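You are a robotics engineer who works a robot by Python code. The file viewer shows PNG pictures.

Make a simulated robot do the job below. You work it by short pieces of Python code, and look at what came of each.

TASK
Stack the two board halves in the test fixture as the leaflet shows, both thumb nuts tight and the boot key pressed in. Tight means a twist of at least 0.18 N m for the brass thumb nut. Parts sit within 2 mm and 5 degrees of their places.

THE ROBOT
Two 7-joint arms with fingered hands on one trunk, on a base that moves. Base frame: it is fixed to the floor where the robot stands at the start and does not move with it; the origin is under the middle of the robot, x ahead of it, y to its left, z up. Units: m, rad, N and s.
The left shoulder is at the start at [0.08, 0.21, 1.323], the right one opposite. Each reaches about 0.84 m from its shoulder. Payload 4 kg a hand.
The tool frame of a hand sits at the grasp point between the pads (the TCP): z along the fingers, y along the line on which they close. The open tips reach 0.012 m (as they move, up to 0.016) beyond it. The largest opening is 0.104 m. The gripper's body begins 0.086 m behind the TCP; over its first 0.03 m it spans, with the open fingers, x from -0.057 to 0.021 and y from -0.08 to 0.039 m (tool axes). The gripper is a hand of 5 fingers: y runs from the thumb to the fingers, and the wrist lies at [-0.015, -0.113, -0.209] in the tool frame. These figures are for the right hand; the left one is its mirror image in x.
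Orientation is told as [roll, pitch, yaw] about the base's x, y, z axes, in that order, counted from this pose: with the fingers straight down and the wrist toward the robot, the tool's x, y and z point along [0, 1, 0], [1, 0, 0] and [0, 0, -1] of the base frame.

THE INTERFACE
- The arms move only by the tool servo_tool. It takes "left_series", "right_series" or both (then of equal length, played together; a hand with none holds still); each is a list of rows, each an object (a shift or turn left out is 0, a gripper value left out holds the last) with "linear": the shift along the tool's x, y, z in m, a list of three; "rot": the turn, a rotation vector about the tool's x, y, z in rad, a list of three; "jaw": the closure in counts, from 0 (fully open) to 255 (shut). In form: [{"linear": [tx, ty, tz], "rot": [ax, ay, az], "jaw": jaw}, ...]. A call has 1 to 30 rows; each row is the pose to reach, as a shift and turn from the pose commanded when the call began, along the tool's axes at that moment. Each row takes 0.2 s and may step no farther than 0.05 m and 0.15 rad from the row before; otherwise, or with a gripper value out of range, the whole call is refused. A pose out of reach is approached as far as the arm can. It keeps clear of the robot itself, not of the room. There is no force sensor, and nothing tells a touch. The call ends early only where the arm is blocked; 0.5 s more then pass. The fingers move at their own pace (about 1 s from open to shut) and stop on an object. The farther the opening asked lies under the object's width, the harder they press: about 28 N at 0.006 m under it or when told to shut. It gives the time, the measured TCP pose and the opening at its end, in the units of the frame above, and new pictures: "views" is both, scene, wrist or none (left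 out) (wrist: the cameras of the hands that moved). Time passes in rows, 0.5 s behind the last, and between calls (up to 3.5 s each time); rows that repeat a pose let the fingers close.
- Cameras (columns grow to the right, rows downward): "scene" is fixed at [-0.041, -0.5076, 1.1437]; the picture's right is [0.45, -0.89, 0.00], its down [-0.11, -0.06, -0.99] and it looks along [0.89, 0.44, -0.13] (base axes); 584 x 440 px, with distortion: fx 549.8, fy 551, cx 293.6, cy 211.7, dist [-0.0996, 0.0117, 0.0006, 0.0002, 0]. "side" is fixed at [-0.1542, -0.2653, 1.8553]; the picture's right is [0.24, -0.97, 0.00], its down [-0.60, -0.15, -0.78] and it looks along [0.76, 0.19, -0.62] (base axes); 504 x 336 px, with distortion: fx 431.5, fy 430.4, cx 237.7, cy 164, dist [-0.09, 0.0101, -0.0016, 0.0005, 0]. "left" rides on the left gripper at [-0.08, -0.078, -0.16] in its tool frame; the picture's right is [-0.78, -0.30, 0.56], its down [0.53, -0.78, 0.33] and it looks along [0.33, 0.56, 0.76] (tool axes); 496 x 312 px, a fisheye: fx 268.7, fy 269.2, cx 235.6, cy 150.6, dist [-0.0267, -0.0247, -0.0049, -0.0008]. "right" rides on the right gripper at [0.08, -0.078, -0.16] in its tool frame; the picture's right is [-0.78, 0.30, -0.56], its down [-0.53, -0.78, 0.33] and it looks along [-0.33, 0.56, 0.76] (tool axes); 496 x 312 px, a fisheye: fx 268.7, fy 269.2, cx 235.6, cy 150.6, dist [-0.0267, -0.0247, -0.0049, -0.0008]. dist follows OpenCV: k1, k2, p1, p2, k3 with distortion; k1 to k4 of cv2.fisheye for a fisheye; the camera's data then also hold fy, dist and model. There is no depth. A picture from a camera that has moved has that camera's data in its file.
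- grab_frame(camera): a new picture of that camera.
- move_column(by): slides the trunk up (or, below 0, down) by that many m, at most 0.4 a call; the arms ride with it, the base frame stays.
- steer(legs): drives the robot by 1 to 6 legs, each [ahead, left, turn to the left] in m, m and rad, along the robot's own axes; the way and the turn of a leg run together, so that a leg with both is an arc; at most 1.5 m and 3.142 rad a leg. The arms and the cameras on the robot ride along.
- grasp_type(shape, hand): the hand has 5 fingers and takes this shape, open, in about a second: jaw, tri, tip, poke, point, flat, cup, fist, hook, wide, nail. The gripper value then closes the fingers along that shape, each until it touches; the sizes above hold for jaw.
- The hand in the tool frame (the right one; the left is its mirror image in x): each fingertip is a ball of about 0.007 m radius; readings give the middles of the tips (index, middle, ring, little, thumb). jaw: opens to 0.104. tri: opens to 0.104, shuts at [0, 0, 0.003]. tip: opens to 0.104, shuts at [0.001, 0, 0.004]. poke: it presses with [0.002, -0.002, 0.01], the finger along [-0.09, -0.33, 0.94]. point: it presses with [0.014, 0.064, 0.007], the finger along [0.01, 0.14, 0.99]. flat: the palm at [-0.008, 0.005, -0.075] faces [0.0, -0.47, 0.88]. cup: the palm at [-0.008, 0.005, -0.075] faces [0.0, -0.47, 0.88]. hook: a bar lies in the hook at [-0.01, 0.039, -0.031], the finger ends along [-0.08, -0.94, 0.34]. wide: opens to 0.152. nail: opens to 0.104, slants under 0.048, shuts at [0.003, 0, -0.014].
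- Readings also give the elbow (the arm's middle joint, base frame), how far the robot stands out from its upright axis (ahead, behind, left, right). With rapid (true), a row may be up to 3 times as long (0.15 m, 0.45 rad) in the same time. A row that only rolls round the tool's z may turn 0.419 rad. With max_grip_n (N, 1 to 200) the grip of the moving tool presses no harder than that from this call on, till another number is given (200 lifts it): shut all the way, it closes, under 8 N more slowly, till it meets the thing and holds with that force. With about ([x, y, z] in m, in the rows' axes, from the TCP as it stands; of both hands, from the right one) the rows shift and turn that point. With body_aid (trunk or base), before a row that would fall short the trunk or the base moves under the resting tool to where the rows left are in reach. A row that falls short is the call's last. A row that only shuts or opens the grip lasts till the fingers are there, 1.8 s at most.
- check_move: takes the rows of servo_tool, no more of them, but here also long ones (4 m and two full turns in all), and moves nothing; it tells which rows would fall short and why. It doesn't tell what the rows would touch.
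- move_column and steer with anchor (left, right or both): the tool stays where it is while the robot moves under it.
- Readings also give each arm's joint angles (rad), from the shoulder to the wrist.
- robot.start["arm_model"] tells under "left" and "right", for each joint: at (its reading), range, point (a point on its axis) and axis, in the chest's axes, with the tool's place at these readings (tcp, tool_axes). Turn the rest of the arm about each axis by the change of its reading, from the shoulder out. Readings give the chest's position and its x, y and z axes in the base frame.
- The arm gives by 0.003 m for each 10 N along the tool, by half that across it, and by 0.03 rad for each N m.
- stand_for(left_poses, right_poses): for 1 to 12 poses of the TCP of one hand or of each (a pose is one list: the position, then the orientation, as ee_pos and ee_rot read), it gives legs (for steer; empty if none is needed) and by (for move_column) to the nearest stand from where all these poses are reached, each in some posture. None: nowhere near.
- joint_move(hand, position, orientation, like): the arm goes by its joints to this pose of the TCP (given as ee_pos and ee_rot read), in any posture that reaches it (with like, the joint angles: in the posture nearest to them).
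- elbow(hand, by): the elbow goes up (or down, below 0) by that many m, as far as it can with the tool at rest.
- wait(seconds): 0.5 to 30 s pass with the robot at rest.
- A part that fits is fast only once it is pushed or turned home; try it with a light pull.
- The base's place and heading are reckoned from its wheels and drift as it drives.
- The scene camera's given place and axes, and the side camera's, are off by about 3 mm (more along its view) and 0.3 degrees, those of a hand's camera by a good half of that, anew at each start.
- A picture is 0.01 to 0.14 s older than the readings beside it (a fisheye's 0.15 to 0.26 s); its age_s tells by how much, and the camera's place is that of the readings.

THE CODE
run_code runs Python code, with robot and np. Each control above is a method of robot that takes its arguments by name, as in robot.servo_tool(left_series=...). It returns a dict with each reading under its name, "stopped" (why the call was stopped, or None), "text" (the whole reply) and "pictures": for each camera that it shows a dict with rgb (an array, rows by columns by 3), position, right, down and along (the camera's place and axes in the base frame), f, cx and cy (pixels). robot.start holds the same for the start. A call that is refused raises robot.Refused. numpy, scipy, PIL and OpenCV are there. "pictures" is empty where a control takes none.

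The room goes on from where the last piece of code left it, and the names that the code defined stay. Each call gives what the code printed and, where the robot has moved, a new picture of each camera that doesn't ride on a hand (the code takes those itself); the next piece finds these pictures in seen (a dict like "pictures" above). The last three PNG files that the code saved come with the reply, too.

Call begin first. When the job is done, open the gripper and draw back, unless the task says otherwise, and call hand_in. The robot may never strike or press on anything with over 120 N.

Request:
begin()

```text
The code runs in /workdir/runs/start0.
t: 0.0
left_ee_pos: [0.5802, 0.1761, 1.0659]
left_ee_rot: [-0.001, -0.001, 0.002]
left_finger_gap: 0.1036
left_shape: jaw
left_fingertips: [[-0.0061, 0.0578, 0.0029], [0.0107, 0.059, 0.0042], [0.0279, 0.06, -0.0005], [0.043, 0.0573, -0.0191], [-0.0002, -0.0592, 0.0023]]
left_joint angles: [-0.017, 0.644, -0.044, 1.614, -0.01, -1.613, 0.058]
left_elbow: [0.2406, 0.2065, 1.0721]
right_ee_pos: [0.4493, -0.206, 1.1126]
right_ee_rot: [0.001, 0.002, -0.001]
right_finger_gap: 0.1037
right_shape: jaw
right_fingertips: [[0.0063, 0.0571, 0.0026], [-0.0108, 0.0593, 0.0042], [-0.0278, 0.0593, 0.0005], [-0.0429, 0.0573, -0.0192], [-0.0004, -0.0588, 0.0026]]
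right_joint angles: [-0.026, 0.504, 0.079, 2.143, -0.005, -2.0, -0.059]
right_elbow: [0.2073, -0.2056, 1.0507]
trunk travel left (down, up): [-0.698, 0.142]
robot x, y, heading: [-0.0028, -0.0002, 0.0]
stands out: [0.655, 0.27, 0.276, 0.276]
chest position: [0.0027, -0.0003, 1.3227]
chest axes: [[1.0, 0.0, -0.0026], [0.0, 1.0, 0.0001], [0.0026, -0.0001, 1.0]]
at 0 s; pictures: scene, side
```

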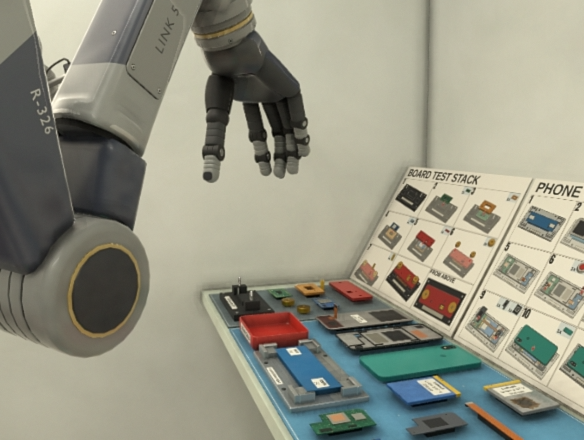

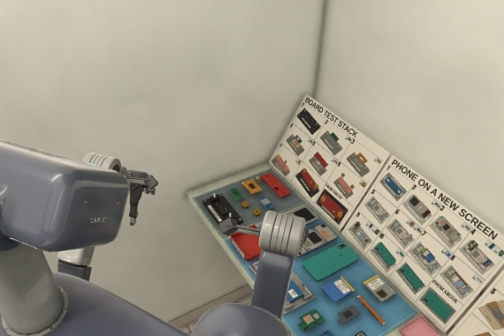

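```python
from PIL import Image
import cv2, json
def save(p,name,s=2,crop=None):
    a=p['rgb'] if isinstance(p,dict) else p
    if crop: a=a[crop[1]:crop[3],crop[0]:crop[2]]
    Image.fromarray(cv2.resize(a,None,fx=s,fy=s,interpolation=cv2.INTER_CUBIC)).save(name)
print(robot.start.keys())
print(robot.start['arm_model'])
for c in ['left','right']:
    r=robot.grab_frame(camera=c)
    p=r['pictures'][c]
    print({k:v for k,v in p.items() if k!='rgb'})
    save(p,c+'.png',2)
save(robot.start['pictures']['scene'],'scene.png',4,(190,150,584,440))
```

```text
dict_keys(['stopped', 'text', 't', 'left_ee_pos', 'left_ee_rot', 'left_finger_gap', 'left_shape', 'left_fingertips', 'left_joint angles', 'left_elbow', 'right_ee_pos', 'right_ee_rot', 'right_finger_gap', 'right_shape', 'right_fingertips', 'right_joint angles', 'right_elbow', 'trunk travel left (down, up)', 'robot x, y, heading', 'stands out', 'chest position', 'chest axes', 'pictures', 'arm_model'])
{'left': {'at': [-0.01745, 0.64455, -0.04416, 1.61443, -0.01065, -1.61234, 0.05742], 'range': [[-1.8675, 1.8675], [-1.15192, 2.16421], [-2.56563, 2.56563], [0.03491, 2.56563], [-2.86234, 2.86234], [-2.00713, 2.00713], [-3.00197, 3.00197]], 'point': [[0.0764, 0.2101, 0.0703], [0.0766, 0.2101, 0.0003], [0.1308, 0.2091, -0.0715], [0.2415, 0.2081, -0.2511], [0.3026, 0.2028, -0.1746], [0.4595, 0.1911, -0.0447], [0.5018, 0.1911, -0.1005]], 'axis': [[-0.0026, 0.0001, 1.0], [-0.0174, -0.9998, 0.0], [-0.6027, 0.0105, 0.7979], [-0.0526, -0.9983, -0.0266], [-0.7691, 0.0575, -0.6365], [-0.0458, -0.9983, -0.0347], [-0.605, 0.0001, 0.7962]], 'slides': [False, False, False, False, False, False, False], 'tcp': [0.5738, 0.1761, -0.2535], 'tool_axes': [[0.0001, 1.0, 0.0], [1.0, -0.0001, 0.004], [0.004, 0.0, -1.0]]}, 'right': {'at': [-0.02548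, 0.50405, 0.07819, 2.14414, -0.00454, -2.00015, -0.05882], 'range': [[-1.8675, 1.8675], [-1.15192, 2.16421], [-2.56563, 2.56563], [0.03491, 2.56563], [-2.86234, 2.86234], [-2.00713, 2.00713], [-3.00197, 3.00197]], 'point': [[0.0764, -0.2099, 0.0703], [0.0766, -0.2099, 0.0003], [0.1202, -0.2088, -0.0784], [0.2047, -0.2051, -0.2717], [0.2322, -0.2099, -0.1777], [0.3282, -0.2208, 0.002], [0.3706, -0.2208, -0.0537]], 'axis': [[0.0026, -0.0001, -1.0], [0.0255, -0.9997, 0.0001], [0.4851, 0.0123, -0.8743], [-0.0429, -0.9984, -0.0378], [0.4706, -0.0535, 0.8807], [-0.0469, -0.9983, -0.0356], [0.6052, 0.0, -0.7961]], 'slides': [False, False, False, False, False, False, False], 'tcp': [0.4426, -0.2058, -0.2068], 'tool_axes': [[0.0001, 1.0, 0.0001], [1.0, -0.0001, 0.0042], [0.0042, 0.0001, -1.0]]}}
{'position': array([0.5015, 0.0951, 1.2265]), 'right': array([-0.2972, -0.7761, -0.5562]), 'down': array([-0.7772,  0.535 , -0.3313]), 'along': array([ 0.5547,  0.3338, -0.7622]), 'f': 268.7, 'cx': 235.6, 'cy': 150.6, 'fy': 269.2, 'dist': array([-0.0267, -0.0247, -0.0049, -0.0008]), 'model': 'fisheye', 'age_s': 0.238}
{'position': array([ 0.3702, -0.1253,  1.2724]), 'right': array([ 0.2962, -0.7764,  0.5563]), 'down': array([-0.7769, -0.5345, -0.3326]), 'along': array([ 0.5556, -0.3337, -0.7616]), 'f': 268.7, 'cx': 235.6, 'cy': 150.6, 'fy': 269.2, 'dist': array([-0.0267, -0.0247, -0.0049, -0.0008]), 'model': 'fisheye', 'age_s': 0.174}
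at 0 s; pictures: left.png, right.png, scene.png
```

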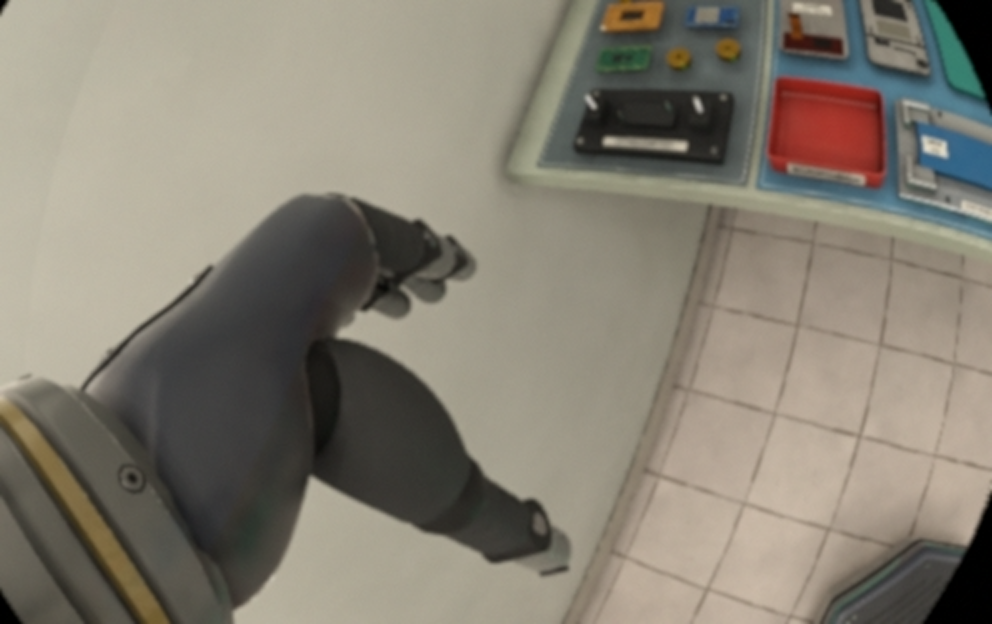

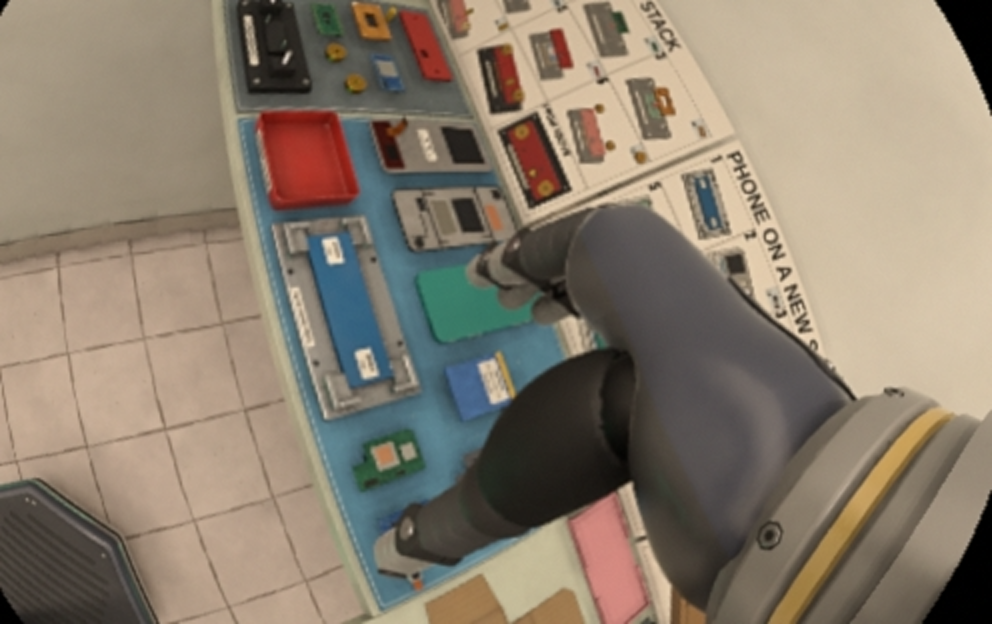

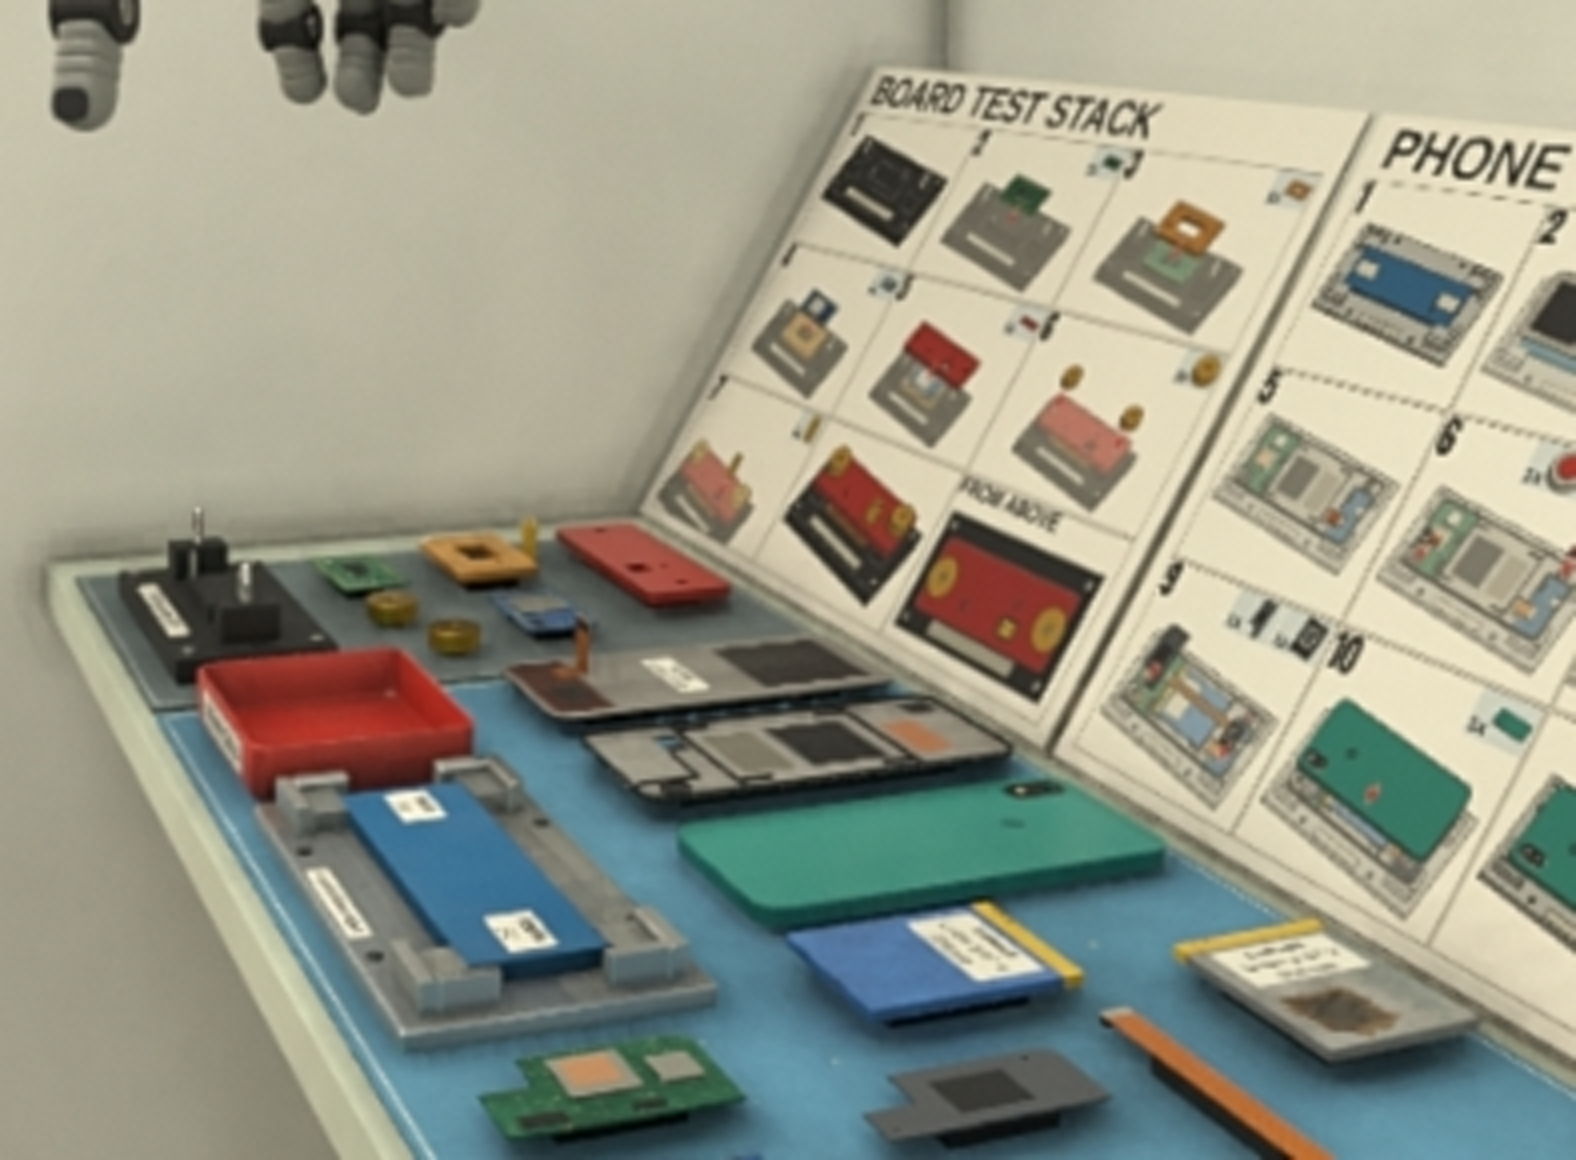

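```python
from scipy.spatial.transform import Rotation as Rot
def camR(p): return np.array([p['right'],p['down'],p['along']]).T
def Kmat(p): return np.array([[p['f'],0,p['cx']],[0,p.get('fy',p['f']),p['cy']],[0,0,1.]])
def ray(p,uv):
    uv=np.array(uv,float).reshape(-1,1,2)
    if p.get('model')=='fisheye': n=cv2.fisheye.undistortPoints(uv,Kmat(p),np.array(p['dist']))
    else: n=cv2.undistortPoints(uv,Kmat(p),np.array(p['dist']))
    n=n.reshape(-1,2); d=np.c_[n,np.ones(len(n))]@camR(p).T
    d/=np.linalg.norm(d,axis=1)[:,None]
    return d[0] if len(d)==1 else d
def proj(p,X):
    X=np.array(X,float).reshape(-1,3); c=(X-p['position'])@camR(p)
    if p.get('model')=='fisheye':
        r=np.hypot(c[:,0],c[:,1]); th=np.arctan2(r,c[:,2]); k=p['dist']
        td=th*(1+k[0]*th**2+k[1]*th**4+k[2]*th**6+k[3]*th**8); s=td/np.maximum(r,1e-12)
        uv=np.c_[p['f']*c[:,0]*s+p['cx'],p['fy']*c[:,1]*s+p['cy']]
    else:
        uv=cv2.projectPoints(c,np.zeros(3),np.zeros(3),Kmat(p),np.array(p['dist']))[0].reshape(-1,2)
    return uv[0] if len(uv)==1 else uv
def onz(p,uv,z):
    d=ray(p,uv); return p['position']+d*((z-p['position'][2])/d[...,2])[...,None]
def tri(obs):
    A=np.zeros((3,3));b=np.zeros(3)
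    for p,uv in obs:
        d=ray(p,uv);M=np.eye(3)-np.outer(d,d);A+=M;b+=M@p['position']
    X=np.linalg.solve(A,b)
    return X,[np.round(proj(p,X)-uv,1) for p,uv in obs]
np.set_printoptions(precision=4,suppress=True,linewidth=150)
L0=robot.grab_frame(camera='left')['pictures']['left'];R0=robot.grab_frame(camera='right')['pictures']['right']
S0=robot.start['pictures']['scene'];D0=robot.start['pictures']['side']
print({k:v for k,v in S0.items() if k!='rgb'})
print('nutA',tri([(L0,(339,29)),(R0,(168,25.5)),(S0,(190+392/4,150+605/4))]))
print('nutB',tri([(L0,(364,24)),(R0,(177.5,41.5)),(S0,(190+455/4,150+632/4))]))
print('studL',tri([(L0,(294,48)),(S0,(190+197/4,150+510/4))]))
print('studR',tri([(L0,(348,49)),(S0,(190+245/4,150+565/4))]))
print('corner',tri([(L0,(254,86)),(S0,(190+48/4,150+565/4))]))
for uv in [(875,68),(1370,115),(1050,745),(640,510)]:
    print(ray(S0,(190+uv[0]/4,150+uv[1]/4)))
print('leaf TL',tri([(D0,(307,94)),(S0,(190+875/4,150+68/4))]))
print('leaf TR',tri([(D0,(392,153)),(S0,(190+1370/4,150+115/4))]))
print('leaf BR',tri([(D0,(338,231)),(S0,(190+1050/4,150+745/4))]))
```

```text
{'position': array([-0.041 , -0.5076,  1.1437]), 'right': array([ 0.4465, -0.8948,  0.    ]), 'down': array([-0.1135, -0.0566, -0.9919]), 'along': array([ 0.8876,  0.4429, -0.1269]), 'f': 549.8, 'cx': 293.6, 'cy': 211.7, 'fy': 551.0, 'dist': array([-0.0996,  0.0117,  0.0006,  0.0002,  0.    ]), 'model': 'radial', 'age_s': 0.075}
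nutA (array([ 0.881 , -0.035 ,  0.8388]), [array([-0.6,  2.2]), array([1.6, 0.7]), array([-0.1, -1.4])])
nutB (array([ 0.8535, -0.0816,  0.8392]), [array([-0.5,  2.6]), array([2.1, 0.6]), array([-0.4, -1.4])])
studL (array([0.8699, 0.0658, 0.8765]), [array([0.1, 1.6]), array([ 1.2, -1. ])])
studR (array([ 0.7939, -0.0076,  0.8763]), [array([0.1, 1.8]), array([ 1.3, -1.1])])
corner (array([0.9003, 0.1793, 0.8263]), [array([-0. ,  1.7]), array([ 1.5, -0.9])])
[ 0.9665  0.2528 -0.0449]
[ 0.9971  0.0456 -0.0605]
[ 0.9301  0.1574 -0.3318]
[ 0.9086  0.3399 -0.2426]
leaf TL (array([ 1.2461, -0.1728,  1.0847]), [array([-0.5,  0.2]), array([ 0.8, -0.2])])
leaf TR (array([ 0.9518, -0.4643,  1.0842]), [array([-0.8,  0.1]), array([ 1.3, -0.4])])
leaf BR (array([ 0.8486, -0.3532,  0.8246]), [array([ 1.2, -0.3]), array([-2.4,  0.7])])
at 0 s; pictures: none, as the robot has not moved
```

```python
for uv in [(355,104),(340,190),(320,250),(292,308)]:
    print('wall L',onz(L0,uv,0))
for uv in [(2,127),(60,114),(118,108)]:
    print('wall R',onz(R0,uv,0))
for uv in [(254,88),(350,100),(420,110),(490,127)]:
    print('edge',onz(L0,uv,0.826))
for uv in [(108,20),(125,140),(155,240),(180,305)]:
    print('edge',onz(R0,uv,0.826))
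save(D0,'side.png',3)
save(S0,'scene.png',2)
```

```text
wall L [ 1.2065 -0.0875  0.    ]
wall L [0.8652 0.207  0.    ]
wall L [0.6567 0.4143 0.    ]
wall L [0.4442 0.6501 0.    ]
wall R [0.6144 0.5266 0.    ]
wall R [0.8683 0.2838 0.    ]
wall R [1.09   0.0428 0.    ]
edge [0.8999 0.1796 0.826 ]
edge [0.7438 0.0383 0.826 ]
edge [ 0.6539 -0.0509  0.826 ]
edge [ 0.551 -0.15   0.826]
edge [0.7949 0.0926 0.826 ]
edge [ 0.5763 -0.1118  0.826 ]
edge [ 0.4462 -0.2405  0.826 ]
edge [ 0.3558 -0.3264  0.826 ]
at 0 s; pictures: side.png, scene.png
```

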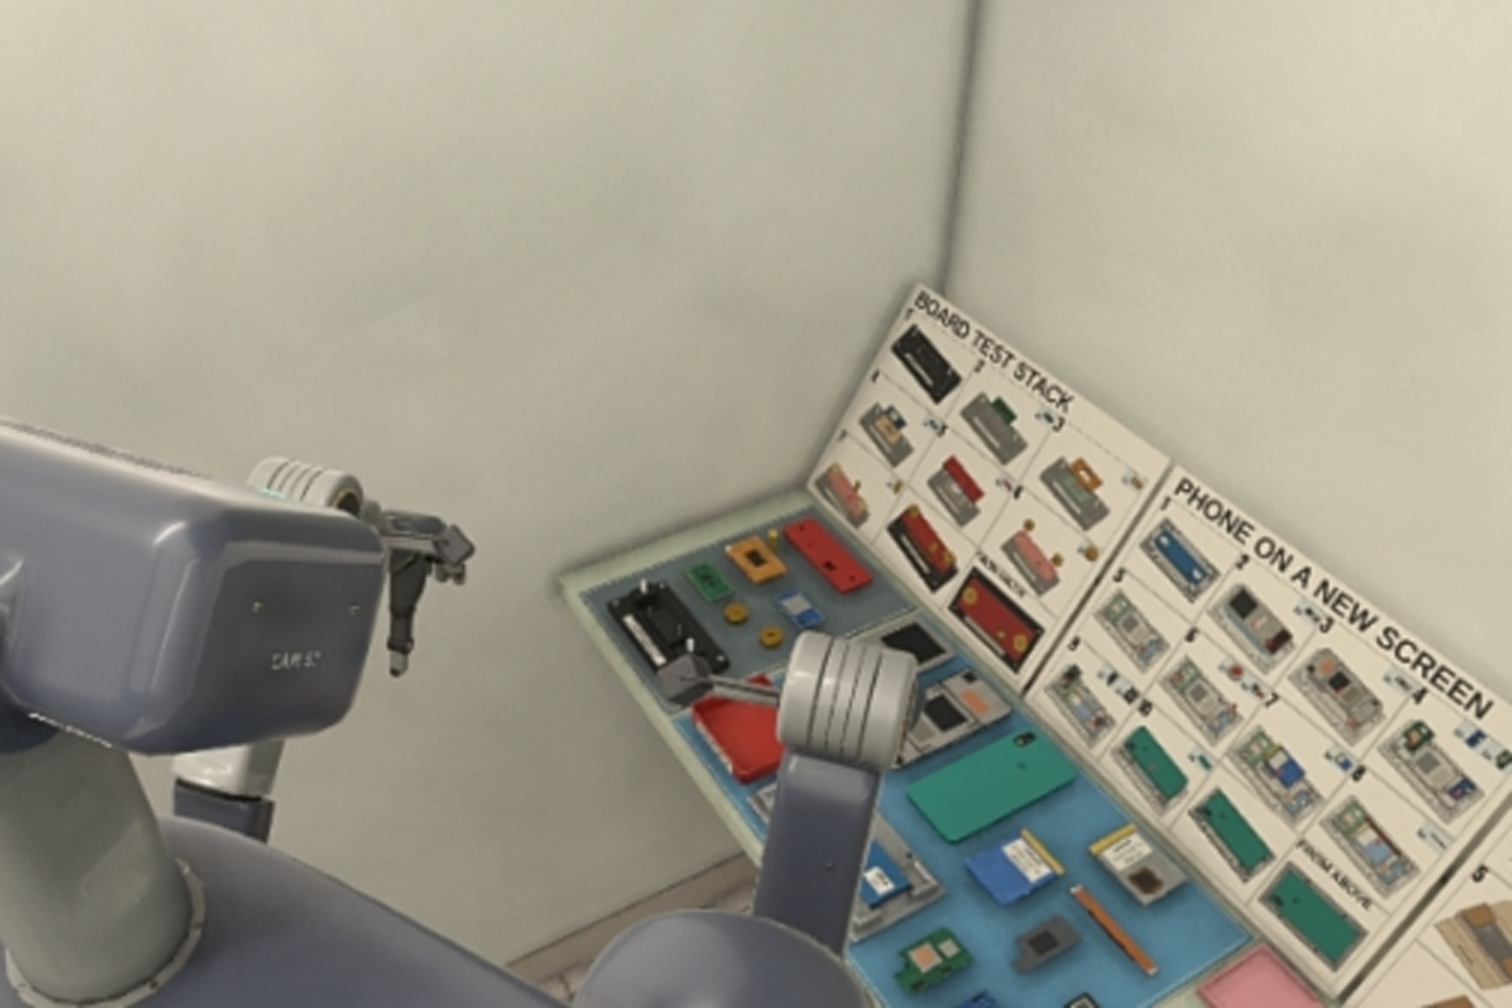

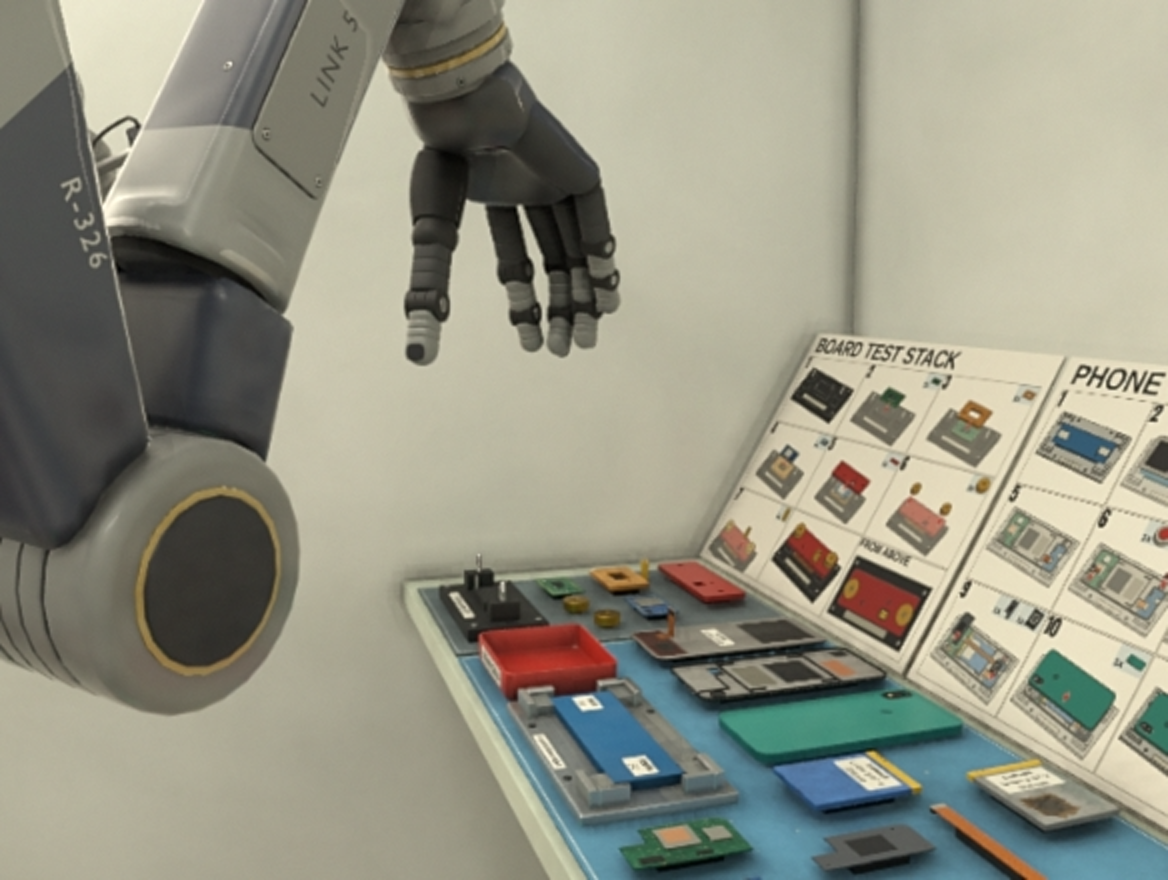

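```python
import time
print('base corner',tri([(L0,(458,272)),(R0,(20,240))]))
for z in (0.15,0.25,0.3):
    print(z,onz(L0,(458,272),z),onz(L0,(415,297),z),onz(R0,(20,240),z),onz(R0,(60,267),z))
TH=np.radians(-46)
U=np.array([np.cos(TH),np.sin(TH),0]);V=np.array([-np.sin(TH),np.cos(TH),0]);Z=np.array([0,0,1.])
TB=np.array([U,V,Z]).T
def T2B(p): return np.array(p,float)@TB.T
def B2T(p): return np.array(p,float)@TB
for nm,p,uv,z in [('green',L0,(312,29),.835),('orange',L0,(316,8),.84),('blue',L0,(356,8),.835),('cover',R0,(212,23),.838),('key',R0,(195,7),.845),('nutA',L0,(339,29),.839),('nutB',L0,(364,24),.839)]:
    print(nm,B2T(onz(p,uv,z)))
print(B2T([[1.2065,-0.0875,0],[0.8652,0.207,0],[0.6567,0.4143,0],[0.6144,0.5266,0],[1.09,0.0428,0],[0.9003,0.1793,0.8263]]))
```

```text
base corner (array([ 0.3286, -0.0062,  0.6343]), [array([-0.1, 12.6]), array([ 7.6, -7.4])])
0.15 [ 0.2398 -0.1047  0.15  ] [0.2612 0.0972 0.15  ] [0.2474 0.1027 0.15  ] [ 0.2528 -0.0982  0.15  ]
0.25 [ 0.2641 -0.0862  0.25  ] [0.2835 0.097  0.25  ] [0.2584 0.0824 0.25  ] [ 0.2632 -0.1006  0.25  ]
0.3 [ 0.2763 -0.0769  0.3   ] [0.2947 0.0969 0.3   ] [0.2638 0.0722 0.3   ] [ 0.2685 -0.1018  0.3   ]
green [0.648  0.6733 0.835 ]
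orange [0.7115 0.6757 0.84  ]
blue [0.7133 0.5815 0.835 ]
cover [0.7753 0.6405 0.838 ]
key [0.7311 0.6911 0.845 ]
nutA [0.6434 0.6092 0.839 ]
nutB [0.6594 0.5571 0.839 ]
[[0.901  0.8071 0.    ]
 [0.4521 0.7662 0.    ]
 [0.1582 0.7602 0.    ]
 [0.048  0.8078 0.    ]
 [0.7264 0.8138 0.    ]
 [0.4964 0.7722 0.8263]]
at 0 s; pictures: none, as the robot has not moved
```

```python
r=robot.steer(legs=[[0,0,-0.541],[0.242,0.246,0]])
print(r['text'])
L1=robot.grab_frame(camera='left')['pictures']['left'];R1=robot.grab_frame(camera='right')['pictures']['right']
save(L1,'left.png',2);save(R1,'right.png',2)
```

```text
t: 4.4
left_ee_pos: [0.9172, -0.0613, 1.0661]
left_ee_rot: [0.0, 0.002, -0.542]
left_finger_gap: 0.1036
left_shape: jaw
left_fingertips: [[-0.0061, 0.0578, 0.0029], [0.0107, 0.059, 0.0042], [0.0279, 0.06, -0.0005], [0.043, 0.0573, -0.0191], [-0.0002, -0.0592, 0.0023]]
left_joint angles: [-0.017, 0.646, -0.044, 1.614, -0.01, -1.613, 0.058]
left_elbow: [0.6446, 0.14, 1.0696]
right_ee_pos: [0.6087, -0.3205, 1.113]
right_ee_rot: [0.0, 0.003, -0.541]
right_finger_gap: 0.1037
right_shape: jaw
right_fingertips: [[0.0063, 0.0571, 0.0026], [-0.0108, 0.0593, 0.0042], [-0.0278, 0.0593, 0.0005], [-0.0429, 0.0573, -0.0192], [-0.0004, -0.0588, 0.0026]]
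right_joint angles: [-0.026, 0.506, 0.079, 2.143, -0.005, -2.002, -0.058]
right_elbow: [0.4018, -0.1962, 1.0487]
trunk travel left (down, up): [-0.698, 0.142]
robot x, y, heading: [0.3281, 0.0872, -0.544]
stands out: [0.656, 0.27, 0.276, 0.276]
chest position: [0.3322, 0.0855, 1.3227]
chest axes: [[0.857, -0.5154, -0.0027], [0.5154, 0.857, -0.0002], [0.0024, -0.0012, 1.0]]
at 4 s; pictures: scene, side, left.png, right.png
```

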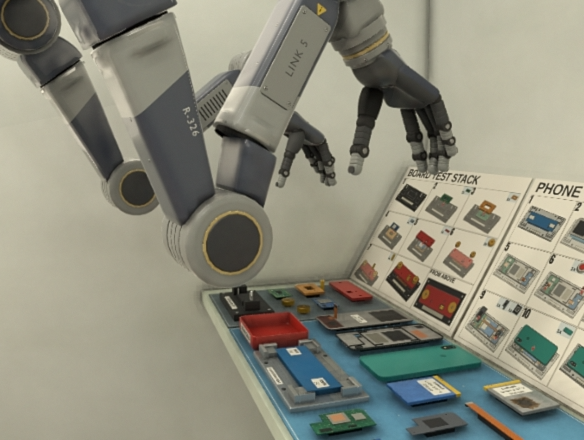

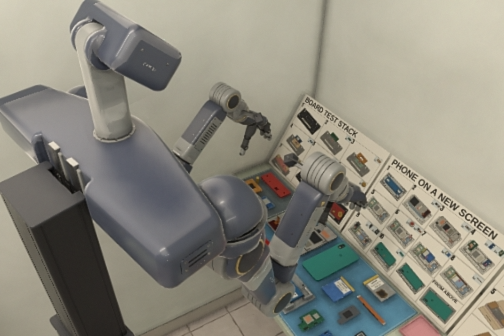

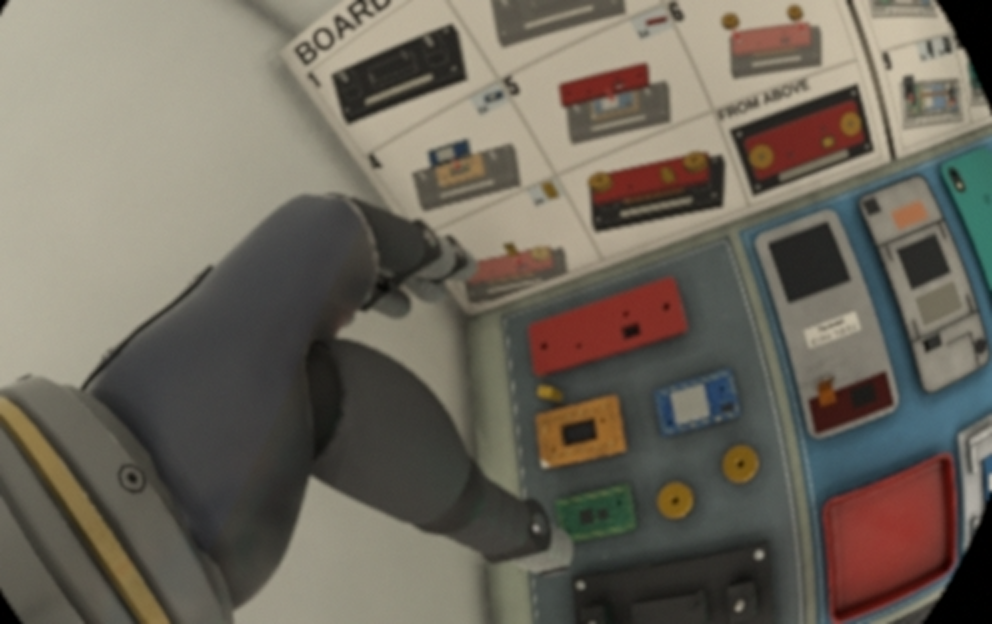

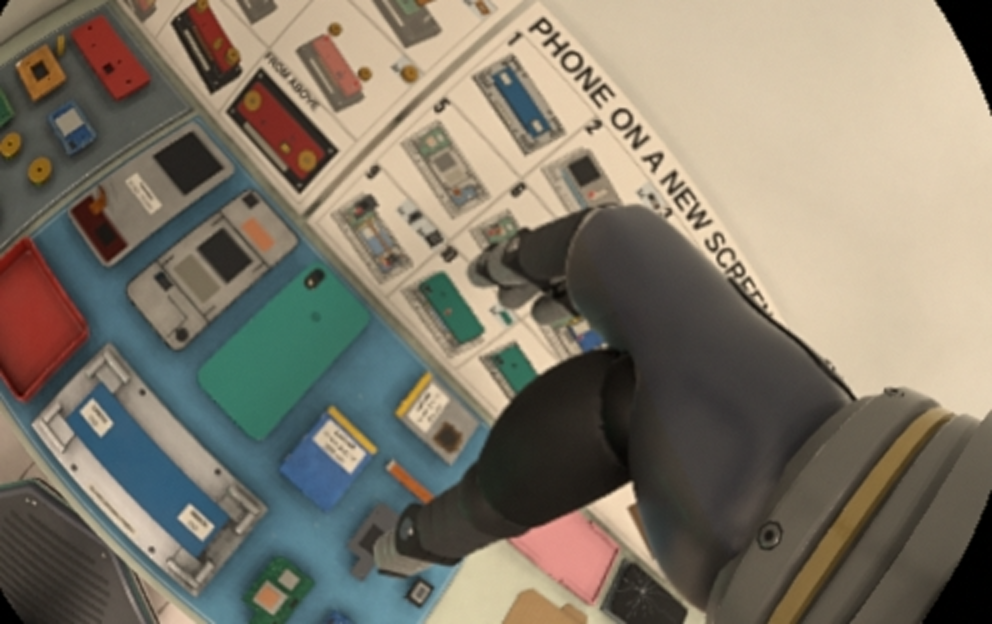

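```python
RZ=np.array([[0,1,0],[1,0,0],[0,0,-1.]]).T
def e2R(e): return Rot.from_euler('xyz',e).as_matrix()@RZ
def R2e(R): return Rot.from_matrix(R@RZ.T).as_euler('xyz')
ST={}
def upd(r):
    for k,v in r.items():
        if k not in('pictures','text'): ST[k]=v
    return r
upd(r)
def pose(h): return np.array(ST[h+'_ee_pos'],float),e2R(ST[h+'_ee_rot'])
AM=robot.start['arm_model']
def fk(h,q):
    m=AM[h];Rr=np.eye(3);t=np.zeros(3);pts=[]
    for i in range(7):
        a=np.array(m['axis'][i]);a=a/np.linalg.norm(a);p=np.array(m['point'][i])
        pts.append(Rr@p+t)
        Ri=Rot.from_rotvec(a*(q[i]-m['at'][i])).as_matrix()
        t=Rr@(p-Ri@p)+t;Rr=Rr@Ri
    C=np.array(ST['chest axes']).T;c=np.array(ST['chest position'])
    return C@(Rr@np.array(m['tcp'])+t)+c, C@Rr@np.array(m['tool_axes']).T,[C@x+c for x in pts]
for h in('left','right'):
    p,R,pts=fk(h,ST[h+'_joint angles']);print(p,pose(h)[0],R2e(R),pts[3],ST[h+'_elbow'])
def Rt(yaw,pitch=0,roll=0):
    # orientation in the table frame, degrees
    return TB@Rot.from_euler('xyz',np.radians([roll,pitch,yaw])).as_matrix()@RZ
CMD={h:pose(h) for h in('left','right')}
def mkrows(h,way,step=0.03,astep=0.12,jaw=None):
    p0,R0_=CMD[h];rows=[];pa,Ra=p0,R0_
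    for w in way:
        pb,Rb=w[0],w[1]
        rv=Rot.from_matrix(Ra.T@Rb).as_rotvec()
        n=max(1,int(np.ceil(max(np.linalg.norm(pb-pa)/step,np.linalg.norm(rv)/astep)-1e-9)))
        for i in range(1,n+1):
            p=pa+(pb-pa)*i/n;R=Ra@Rot.from_rotvec(rv*i/n).as_matrix()
            rows.append([p,R,w[2] if len(w)>2 else jaw])
        pa,Ra=pb,Rb
    return rows
def rel(h,rows):
    p0,R0_=CMD[h];out=[]
    for p,R,j in rows:
        d={'linear':(R0_.T@(p-p0)).tolist(),'rot':Rot.from_matrix(R0_.T@R).as_rotvec().tolist()}
        if j is not None: d['jaw']=j
        out.append(d)
    return out
def play(h,rows,**kw):
    for i in range(0,len(rows),30):
        ch=rows[i:i+30]
        r=upd(robot.servo_tool(**{h+'_series':rel(h,ch)},**kw))
        CMD[h]=(ch[-1][0],ch[-1][1])
        if r['stopped']:
            print('STOPPED',r['stopped']);print(r['text']);CMD[h]=pose(h);return r
    return r
def rep(h):
    p,R=pose(h);pc,Rc=CMD[h]
    print(h,'T',B2T(p),'ypr',np.degrees(Rot.from_matrix(TB.T@R@RZ.T).as_euler('xyz'))[::-1].round(1),'err mm',(B2T(p-pc)*1000).round(1),'errdeg',np.degrees(B2T(Rot.from_matrix(R@Rc.T).as_rotvec())).round(2),'gap',ST[h+'_finger_gap'],'elb',B2T(ST[h+'_elbow']).round(3),'q',ST[h+'_joint angles'],'t',ST['t'])
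def go(h,pT,R=None,step=0.03,astep=0.12,jaw=None,quiet=False,**kw):
    R=CMD[h][1] if R is None else R
    r=play(h,mkrows(h,[(T2B(pT),R)],step,astep,jaw),**kw)
    if not quiet: rep(h)
    return r
def chk(h,pT,R):
    r=robot.check_move(**{h+'_series':rel(h,[[T2B(pT),R,None]])});print(r['text'])
def pic(h,w=0):
    if w: upd(robot.wait(seconds=w))
    p=robot.grab_frame(camera=h)['pictures'][h]
    if h in('left','right'): p['tool']=pose(h);p['tips']=np.array(ST[h+'_fingertips'])
    return p
rep('left');rep('right')
chk('left',[0.70,0.60,0.98],Rt(0,-20))
```

```text
[ 0.9144 -0.0591  1.0681] [ 0.9172 -0.0613  1.0661] [-0.0011 -0.0016 -0.5409] [0.6462 0.1395 1.0711] [0.6446, 0.14, 1.0696]
[ 0.605  -0.3188  1.115 ] [ 0.6087 -0.3205  1.113 ] [ 0.0008 -0.0004 -0.5427] [ 0.4018 -0.1956  1.0507] [0.4018, -0.1962, 1.0487]
left T [0.6812 0.6172 1.0661] ypr [14.9  0.1  0. ] err mm [0. 0. 0.] errdeg [0. 0. 0.] gap 0.1036 elb [0.347 0.561 1.07 ] q [-0.017, 0.646, -0.044, 1.614, -0.01, -1.613, 0.058] t 4.4
right T [0.6534 0.2152 1.113 ] ypr [15.   0.2  0. ] err mm [0. 0. 0.] errdeg [0. 0. 0.] gap 0.1037 elb [0.42  0.153 1.049] q [-0.026, 0.506, 0.079, 2.143, -0.005, -2.002, -0.058] t 4.4
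every row is in reach
left fingertips at the last pose, as now bent (base frame): [[0.951, -0.13, 0.998], [0.964, -0.119, 0.997], [0.976, -0.107, 1.001], [0.98, -0.09, 1.018], [0.879, -0.046, 0.958]]
at 4 s; pictures: scene, side
```

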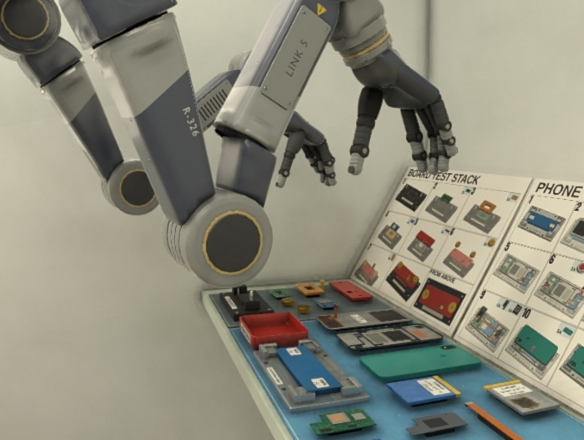

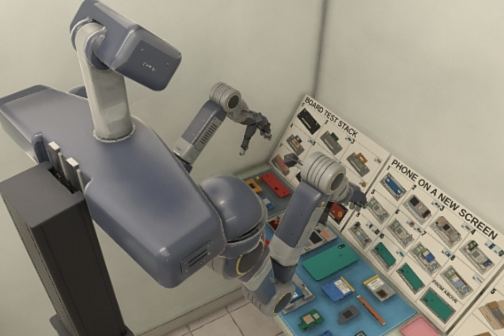

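```python
from scipy.optimize import least_squares, minimize
CAMP={'left':np.array([-0.08,-0.078,-0.16]),'right':np.array([0.08,-0.078,-0.16])}
CAMR={}
for h,p in(('left',L1),('right',R1)):
    pp,R=pose(h);CAMR[h]=R.T@camR(p);print(R.T@(p['position']-pp),CAMR[h].T)
def hull(h):
    s=-1 if h=='left' else 1
    P=[[s*x,y,z,0.0] for x in(-0.058,0.024) for y in(-0.068,0.074) for z in(-0.1,0.011)]
    P+=[[s*-0.015,-0.113,-0.209,0.06],[s*0.08,-0.078,-0.16,0.04],[s*-0.015,-0.06,-0.14,0.05]]
    return np.array(P)
def clear(PT):
    PT=np.atleast_2d(PT)
    leaf=-(PT[:,0]-0.844)*0.872+(PT[:,2]-0.826)*0.49
    return np.c_[leaf,0.775-PT[:,1],PT[:,2]-0.885]
def handclear(h,pT,R):
    H=hull(h);P=B2T(T2B(pT)+H[:,:3]@R.T)
    return (clear(P)-H[:,3:4]).min(0)
def ik(h,pT,R,q0=None,w=0.02):
    q0=np.array(ST[h+'_joint angles'] if q0 is None else q0,float);rg=np.array(AM[h]['range'])
    def f(q):
        p,Rr,_=fk(h,q);return np.r_[(p-T2B(pT))*10,Rot.from_matrix(Rr@R.T).as_rotvec()*2,w*(q-q0)]
    s=least_squares(f,np.clip(q0,rg[:,0]+.03,rg[:,1]-.03),bounds=(rg[:,0]+.02,rg[:,1]-.02))
    return s.x,np.linalg.norm(s.fun[:6]),B2T(fk(h,s.x)[2][3])
def fakecam(h,pT,R):
    p=dict(L1);M=R@CAMR[h];p.update(position=T2B(pT)+R@CAMP[h],right=M[:,0],down=M[:,1],along=M[:,2]);return p
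def leafpt(v,s): return np.array([0.844+0.49*s,v,0.826+0.872*s])
def lookpose(h,tgtT,uv,dist,ypr):
    R=Rt(*ypr);c=fakecam(h,[0,0,0],R);d=ray(c,uv)
    return B2T(T2B(tgtT)-d*dist-R@CAMP[h]),R,B2T(d)
nrm=np.array([-0.872,0,0.49])
for nm,tg in [('p1',leafpt(0.70,0.22)),('p2',leafpt(0.57,0.22)),('p3',leafpt(0.44,0.22)),('p4',leafpt(0.70,0.13)),('p5',leafpt(0.57,0.13)),('p7',leafpt(0.70,0.05)),('p9',leafpt(0.44,0.05))]:
    best=[]
    for yaw in range(-10,61,10):
      for pit in range(-50,1,10):
        for rol in range(-40,41,10):
          for uv in[(330,110)]:
            for dist in(0.15,0.18,0.21,0.25):
              pT,R,d=lookpose('left',tg,uv,dist,(yaw,pit,rol))
              if handclear('left',pT,R).min()>0.025:
                best.append((dist/np.sqrt(max(1e-3,-d@nrm))+0.0003*(abs(yaw)+abs(rol)),dist,yaw,pit,rol,pT,-d@nrm));break
    best.sort(key=lambda x:x[0])
    for b in best[:2]:
        print(nm,b[1:],ik('left',b[5],Rt(*b[2:5])))
```

```text
[-0.0797 -0.0767 -0.1587] [[-0.7769 -0.2959  0.5556]
 [ 0.5341 -0.777   0.3331]
 [ 0.3331  0.5556  0.7618]]
[ 0.0802 -0.0794 -0.1591] [[-0.7757  0.2942 -0.5584]
 [-0.5341 -0.7773  0.3323]
 [-0.3364  0.556   0.76  ]]
p1 (0.25, 30, -40, 40, array([0.8442, 0.6783, 1.0577]), np.float64(0.49420194385435995)) (array([-0.235 ,  1.0937, -0.7522,  0.3086, -0.8905, -1.2432,  1.2828]), np.float64(0.0018980492330121263), array([0.4483, 0.5416, 1.172 ]))
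p1 (0.25, 40, -40, 30, array([0.8428, 0.6757, 1.0519]), np.float64(0.4907869331384029)) (array([-0.2601,  1.1273, -0.7161,  0.2589, -0.8382, -1.2611,  1.3837]), np.float64(0.002228193234525903), array([0.4535, 0.5345, 1.1804]))
p2 (0.18, 30, -50, 20, array([0.8851, 0.6286, 1.0194]), np.float64(0.6707816359500194)) (array([-0.266 ,  1.0359, -0.8691,  0.2371, -0.9955, -1.0331,  1.7736]), np.float64(0.0025896891714195596), array([0.4406, 0.5351, 1.1587]))
p2 (0.18, 40, -50, 10, array([0.883 , 0.6255, 1.0098]), np.float64(0.662776395431458)) (array([-0.3125,  1.0593, -0.8731,  0.1506, -0.9518, -1.0445,  1.9106]), np.float64(0.0035433021430115396), array([0.4447, 0.5233, 1.1647]))
p3 (0.18, 30, -50, 20, array([0.8851, 0.4986, 1.0194]), np.float64(0.6707816359500194)) (array([-0.5669,  1.1177, -0.8748,  0.0549, -0.8753, -1.1347,  1.7999]), np.float64(0.13039732839473342), array([0.4455, 0.4562, 1.1799]))
p3 (0.18, 40, -50, 10, array([0.883 , 0.4955, 1.0098]), np.float64(0.662776395431458)) (array([-0.5732,  1.1118, -0.8541,  0.0549, -0.8558, -1.151 ,  1.9021]), np.float64(0.16724990903228237), array([0.444 , 0.4547, 1.1781]))
p4 (0.25, 30, -40, 40, array([0.8001, 0.6783, 0.9792]), np.float64(0.49420194385435995)) (array([-0.1962,  0.9068, -0.7731,  0.3966, -0.9637, -1.2806,  1.4036]), np.float64(0.0014934596363861024), array([0.415 , 0.5498, 1.1266]))
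p4 (0.25, 40, -40, 30, array([0.7987, 0.6757, 0.9734]), np.float64(0.4907869331384029)) (array([-0.2164,  0.9273, -0.7232,  0.3768, -0.9164, -1.2967,  1.4919]), np.float64(0.0015948354513507551), array([0.4191, 0.5446, 1.1307]))
p5 (0.21, 0, -40, 40, array([0.8372, 0.6257, 0.9721]), np.float64(0.817265685753279)) (array([ 0.0324,  0.6903, -0.8046,  0.7841, -1.1952, -0.8018,  1.3033]), np.float64(0.0012390358549034487), array([0.3574, 0.587 , 1.0826]))
p5 (0.25, 0, -30, 0, array([0.8349, 0.6594, 0.9575]), np.float64(0.9993008877429403)) (array([ 0.0865,  0.6605, -0.0312,  0.8725,  0.705 , -0.4804, -0.7587]), np.float64(0.0012676382570807733), array([0.3469, 0.579 , 1.0735]))
p9 (0.25, 0, -10, 30, array([0.7997, 0.4914, 0.9487]), np.float64(0.8862842803323299)) (array([-0.3274,  0.7457, -0.412 ,  0.888 , -0.5512, -1.0453,  0.4727]), np.float64(0.0004836307257993529), array([0.3792, 0.5165, 1.0899]))
p9 (0.25, -10, -10, 40, array([0.8055, 0.4867, 0.9561]), np.float64(0.9056829406458496)) (array([-0.3148,  0.7239, -0.486 ,  0.902 , -0.6217, -0.9885,  0.372 ]), np.float64(0.00048622174295028805), array([0.3746, 0.5205, 1.0863]))
at 4 s; pictures: none, as the robot has not moved
```

```python
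def ortho(p,o,ax,ay,w,hh,res):
    # o: top-left in table frame; ax, ay: unit axes (table frame)
    xs=np.arange(int(w/res))*res;ys=np.arange(int(hh/res))*res
    G=np.array(o)[None,None]+xs[None,:,None]*np.array(ax)[None,None]+ys[:,None,None]*np.array(ay)[None,None]
    uv=proj(p,T2B(G.reshape(-1,3))).reshape(len(ys),len(xs),2).astype(np.float32)
    return cv2.remap(p['rgb'],uv[...,0],uv[...,1],cv2.INTER_CUBIC)
def leafview(p,name,v0=0.79,s0=0.31,w=0.45,hh=0.32,res=0.0003):
    Image.fromarray(ortho(p,leafpt(v0,s0),[0,-1,0],[-0.49,0,-0.872],w,hh,res)).save(name)
R=Rt(5,-38,15);pT=[0.82,0.65,1.03]
print(handclear('left',pT,R),ik('left',pT,R))
go('left',pT,R)
A1=pic('left',0.5);save(A1,'left.png',3);leafview(A1,'leaf.png')
```

```text
[0.0755 0.0615 0.0899] (array([-0.0558,  0.5235, -0.0614,  1.2154, -0.3312, -0.4349,  0.1562]), np.float64(0.0005598586108569031), array([0.3186, 0.5493, 1.0529]))
left T [0.8203 0.6488 1.0311] ypr [  4.7 -38.1  15. ] err mm [ 0.3 -1.2  1.1] errdeg [ 0.02 -0.1  -0.25] gap 0.1036 elb [0.315 0.553 1.048] q [-0.038, 0.515, -0.087, 1.237, -0.328, -0.443, 0.164] t 6.2
at 7 s; pictures: scene, side, left.png, leaf.png
```

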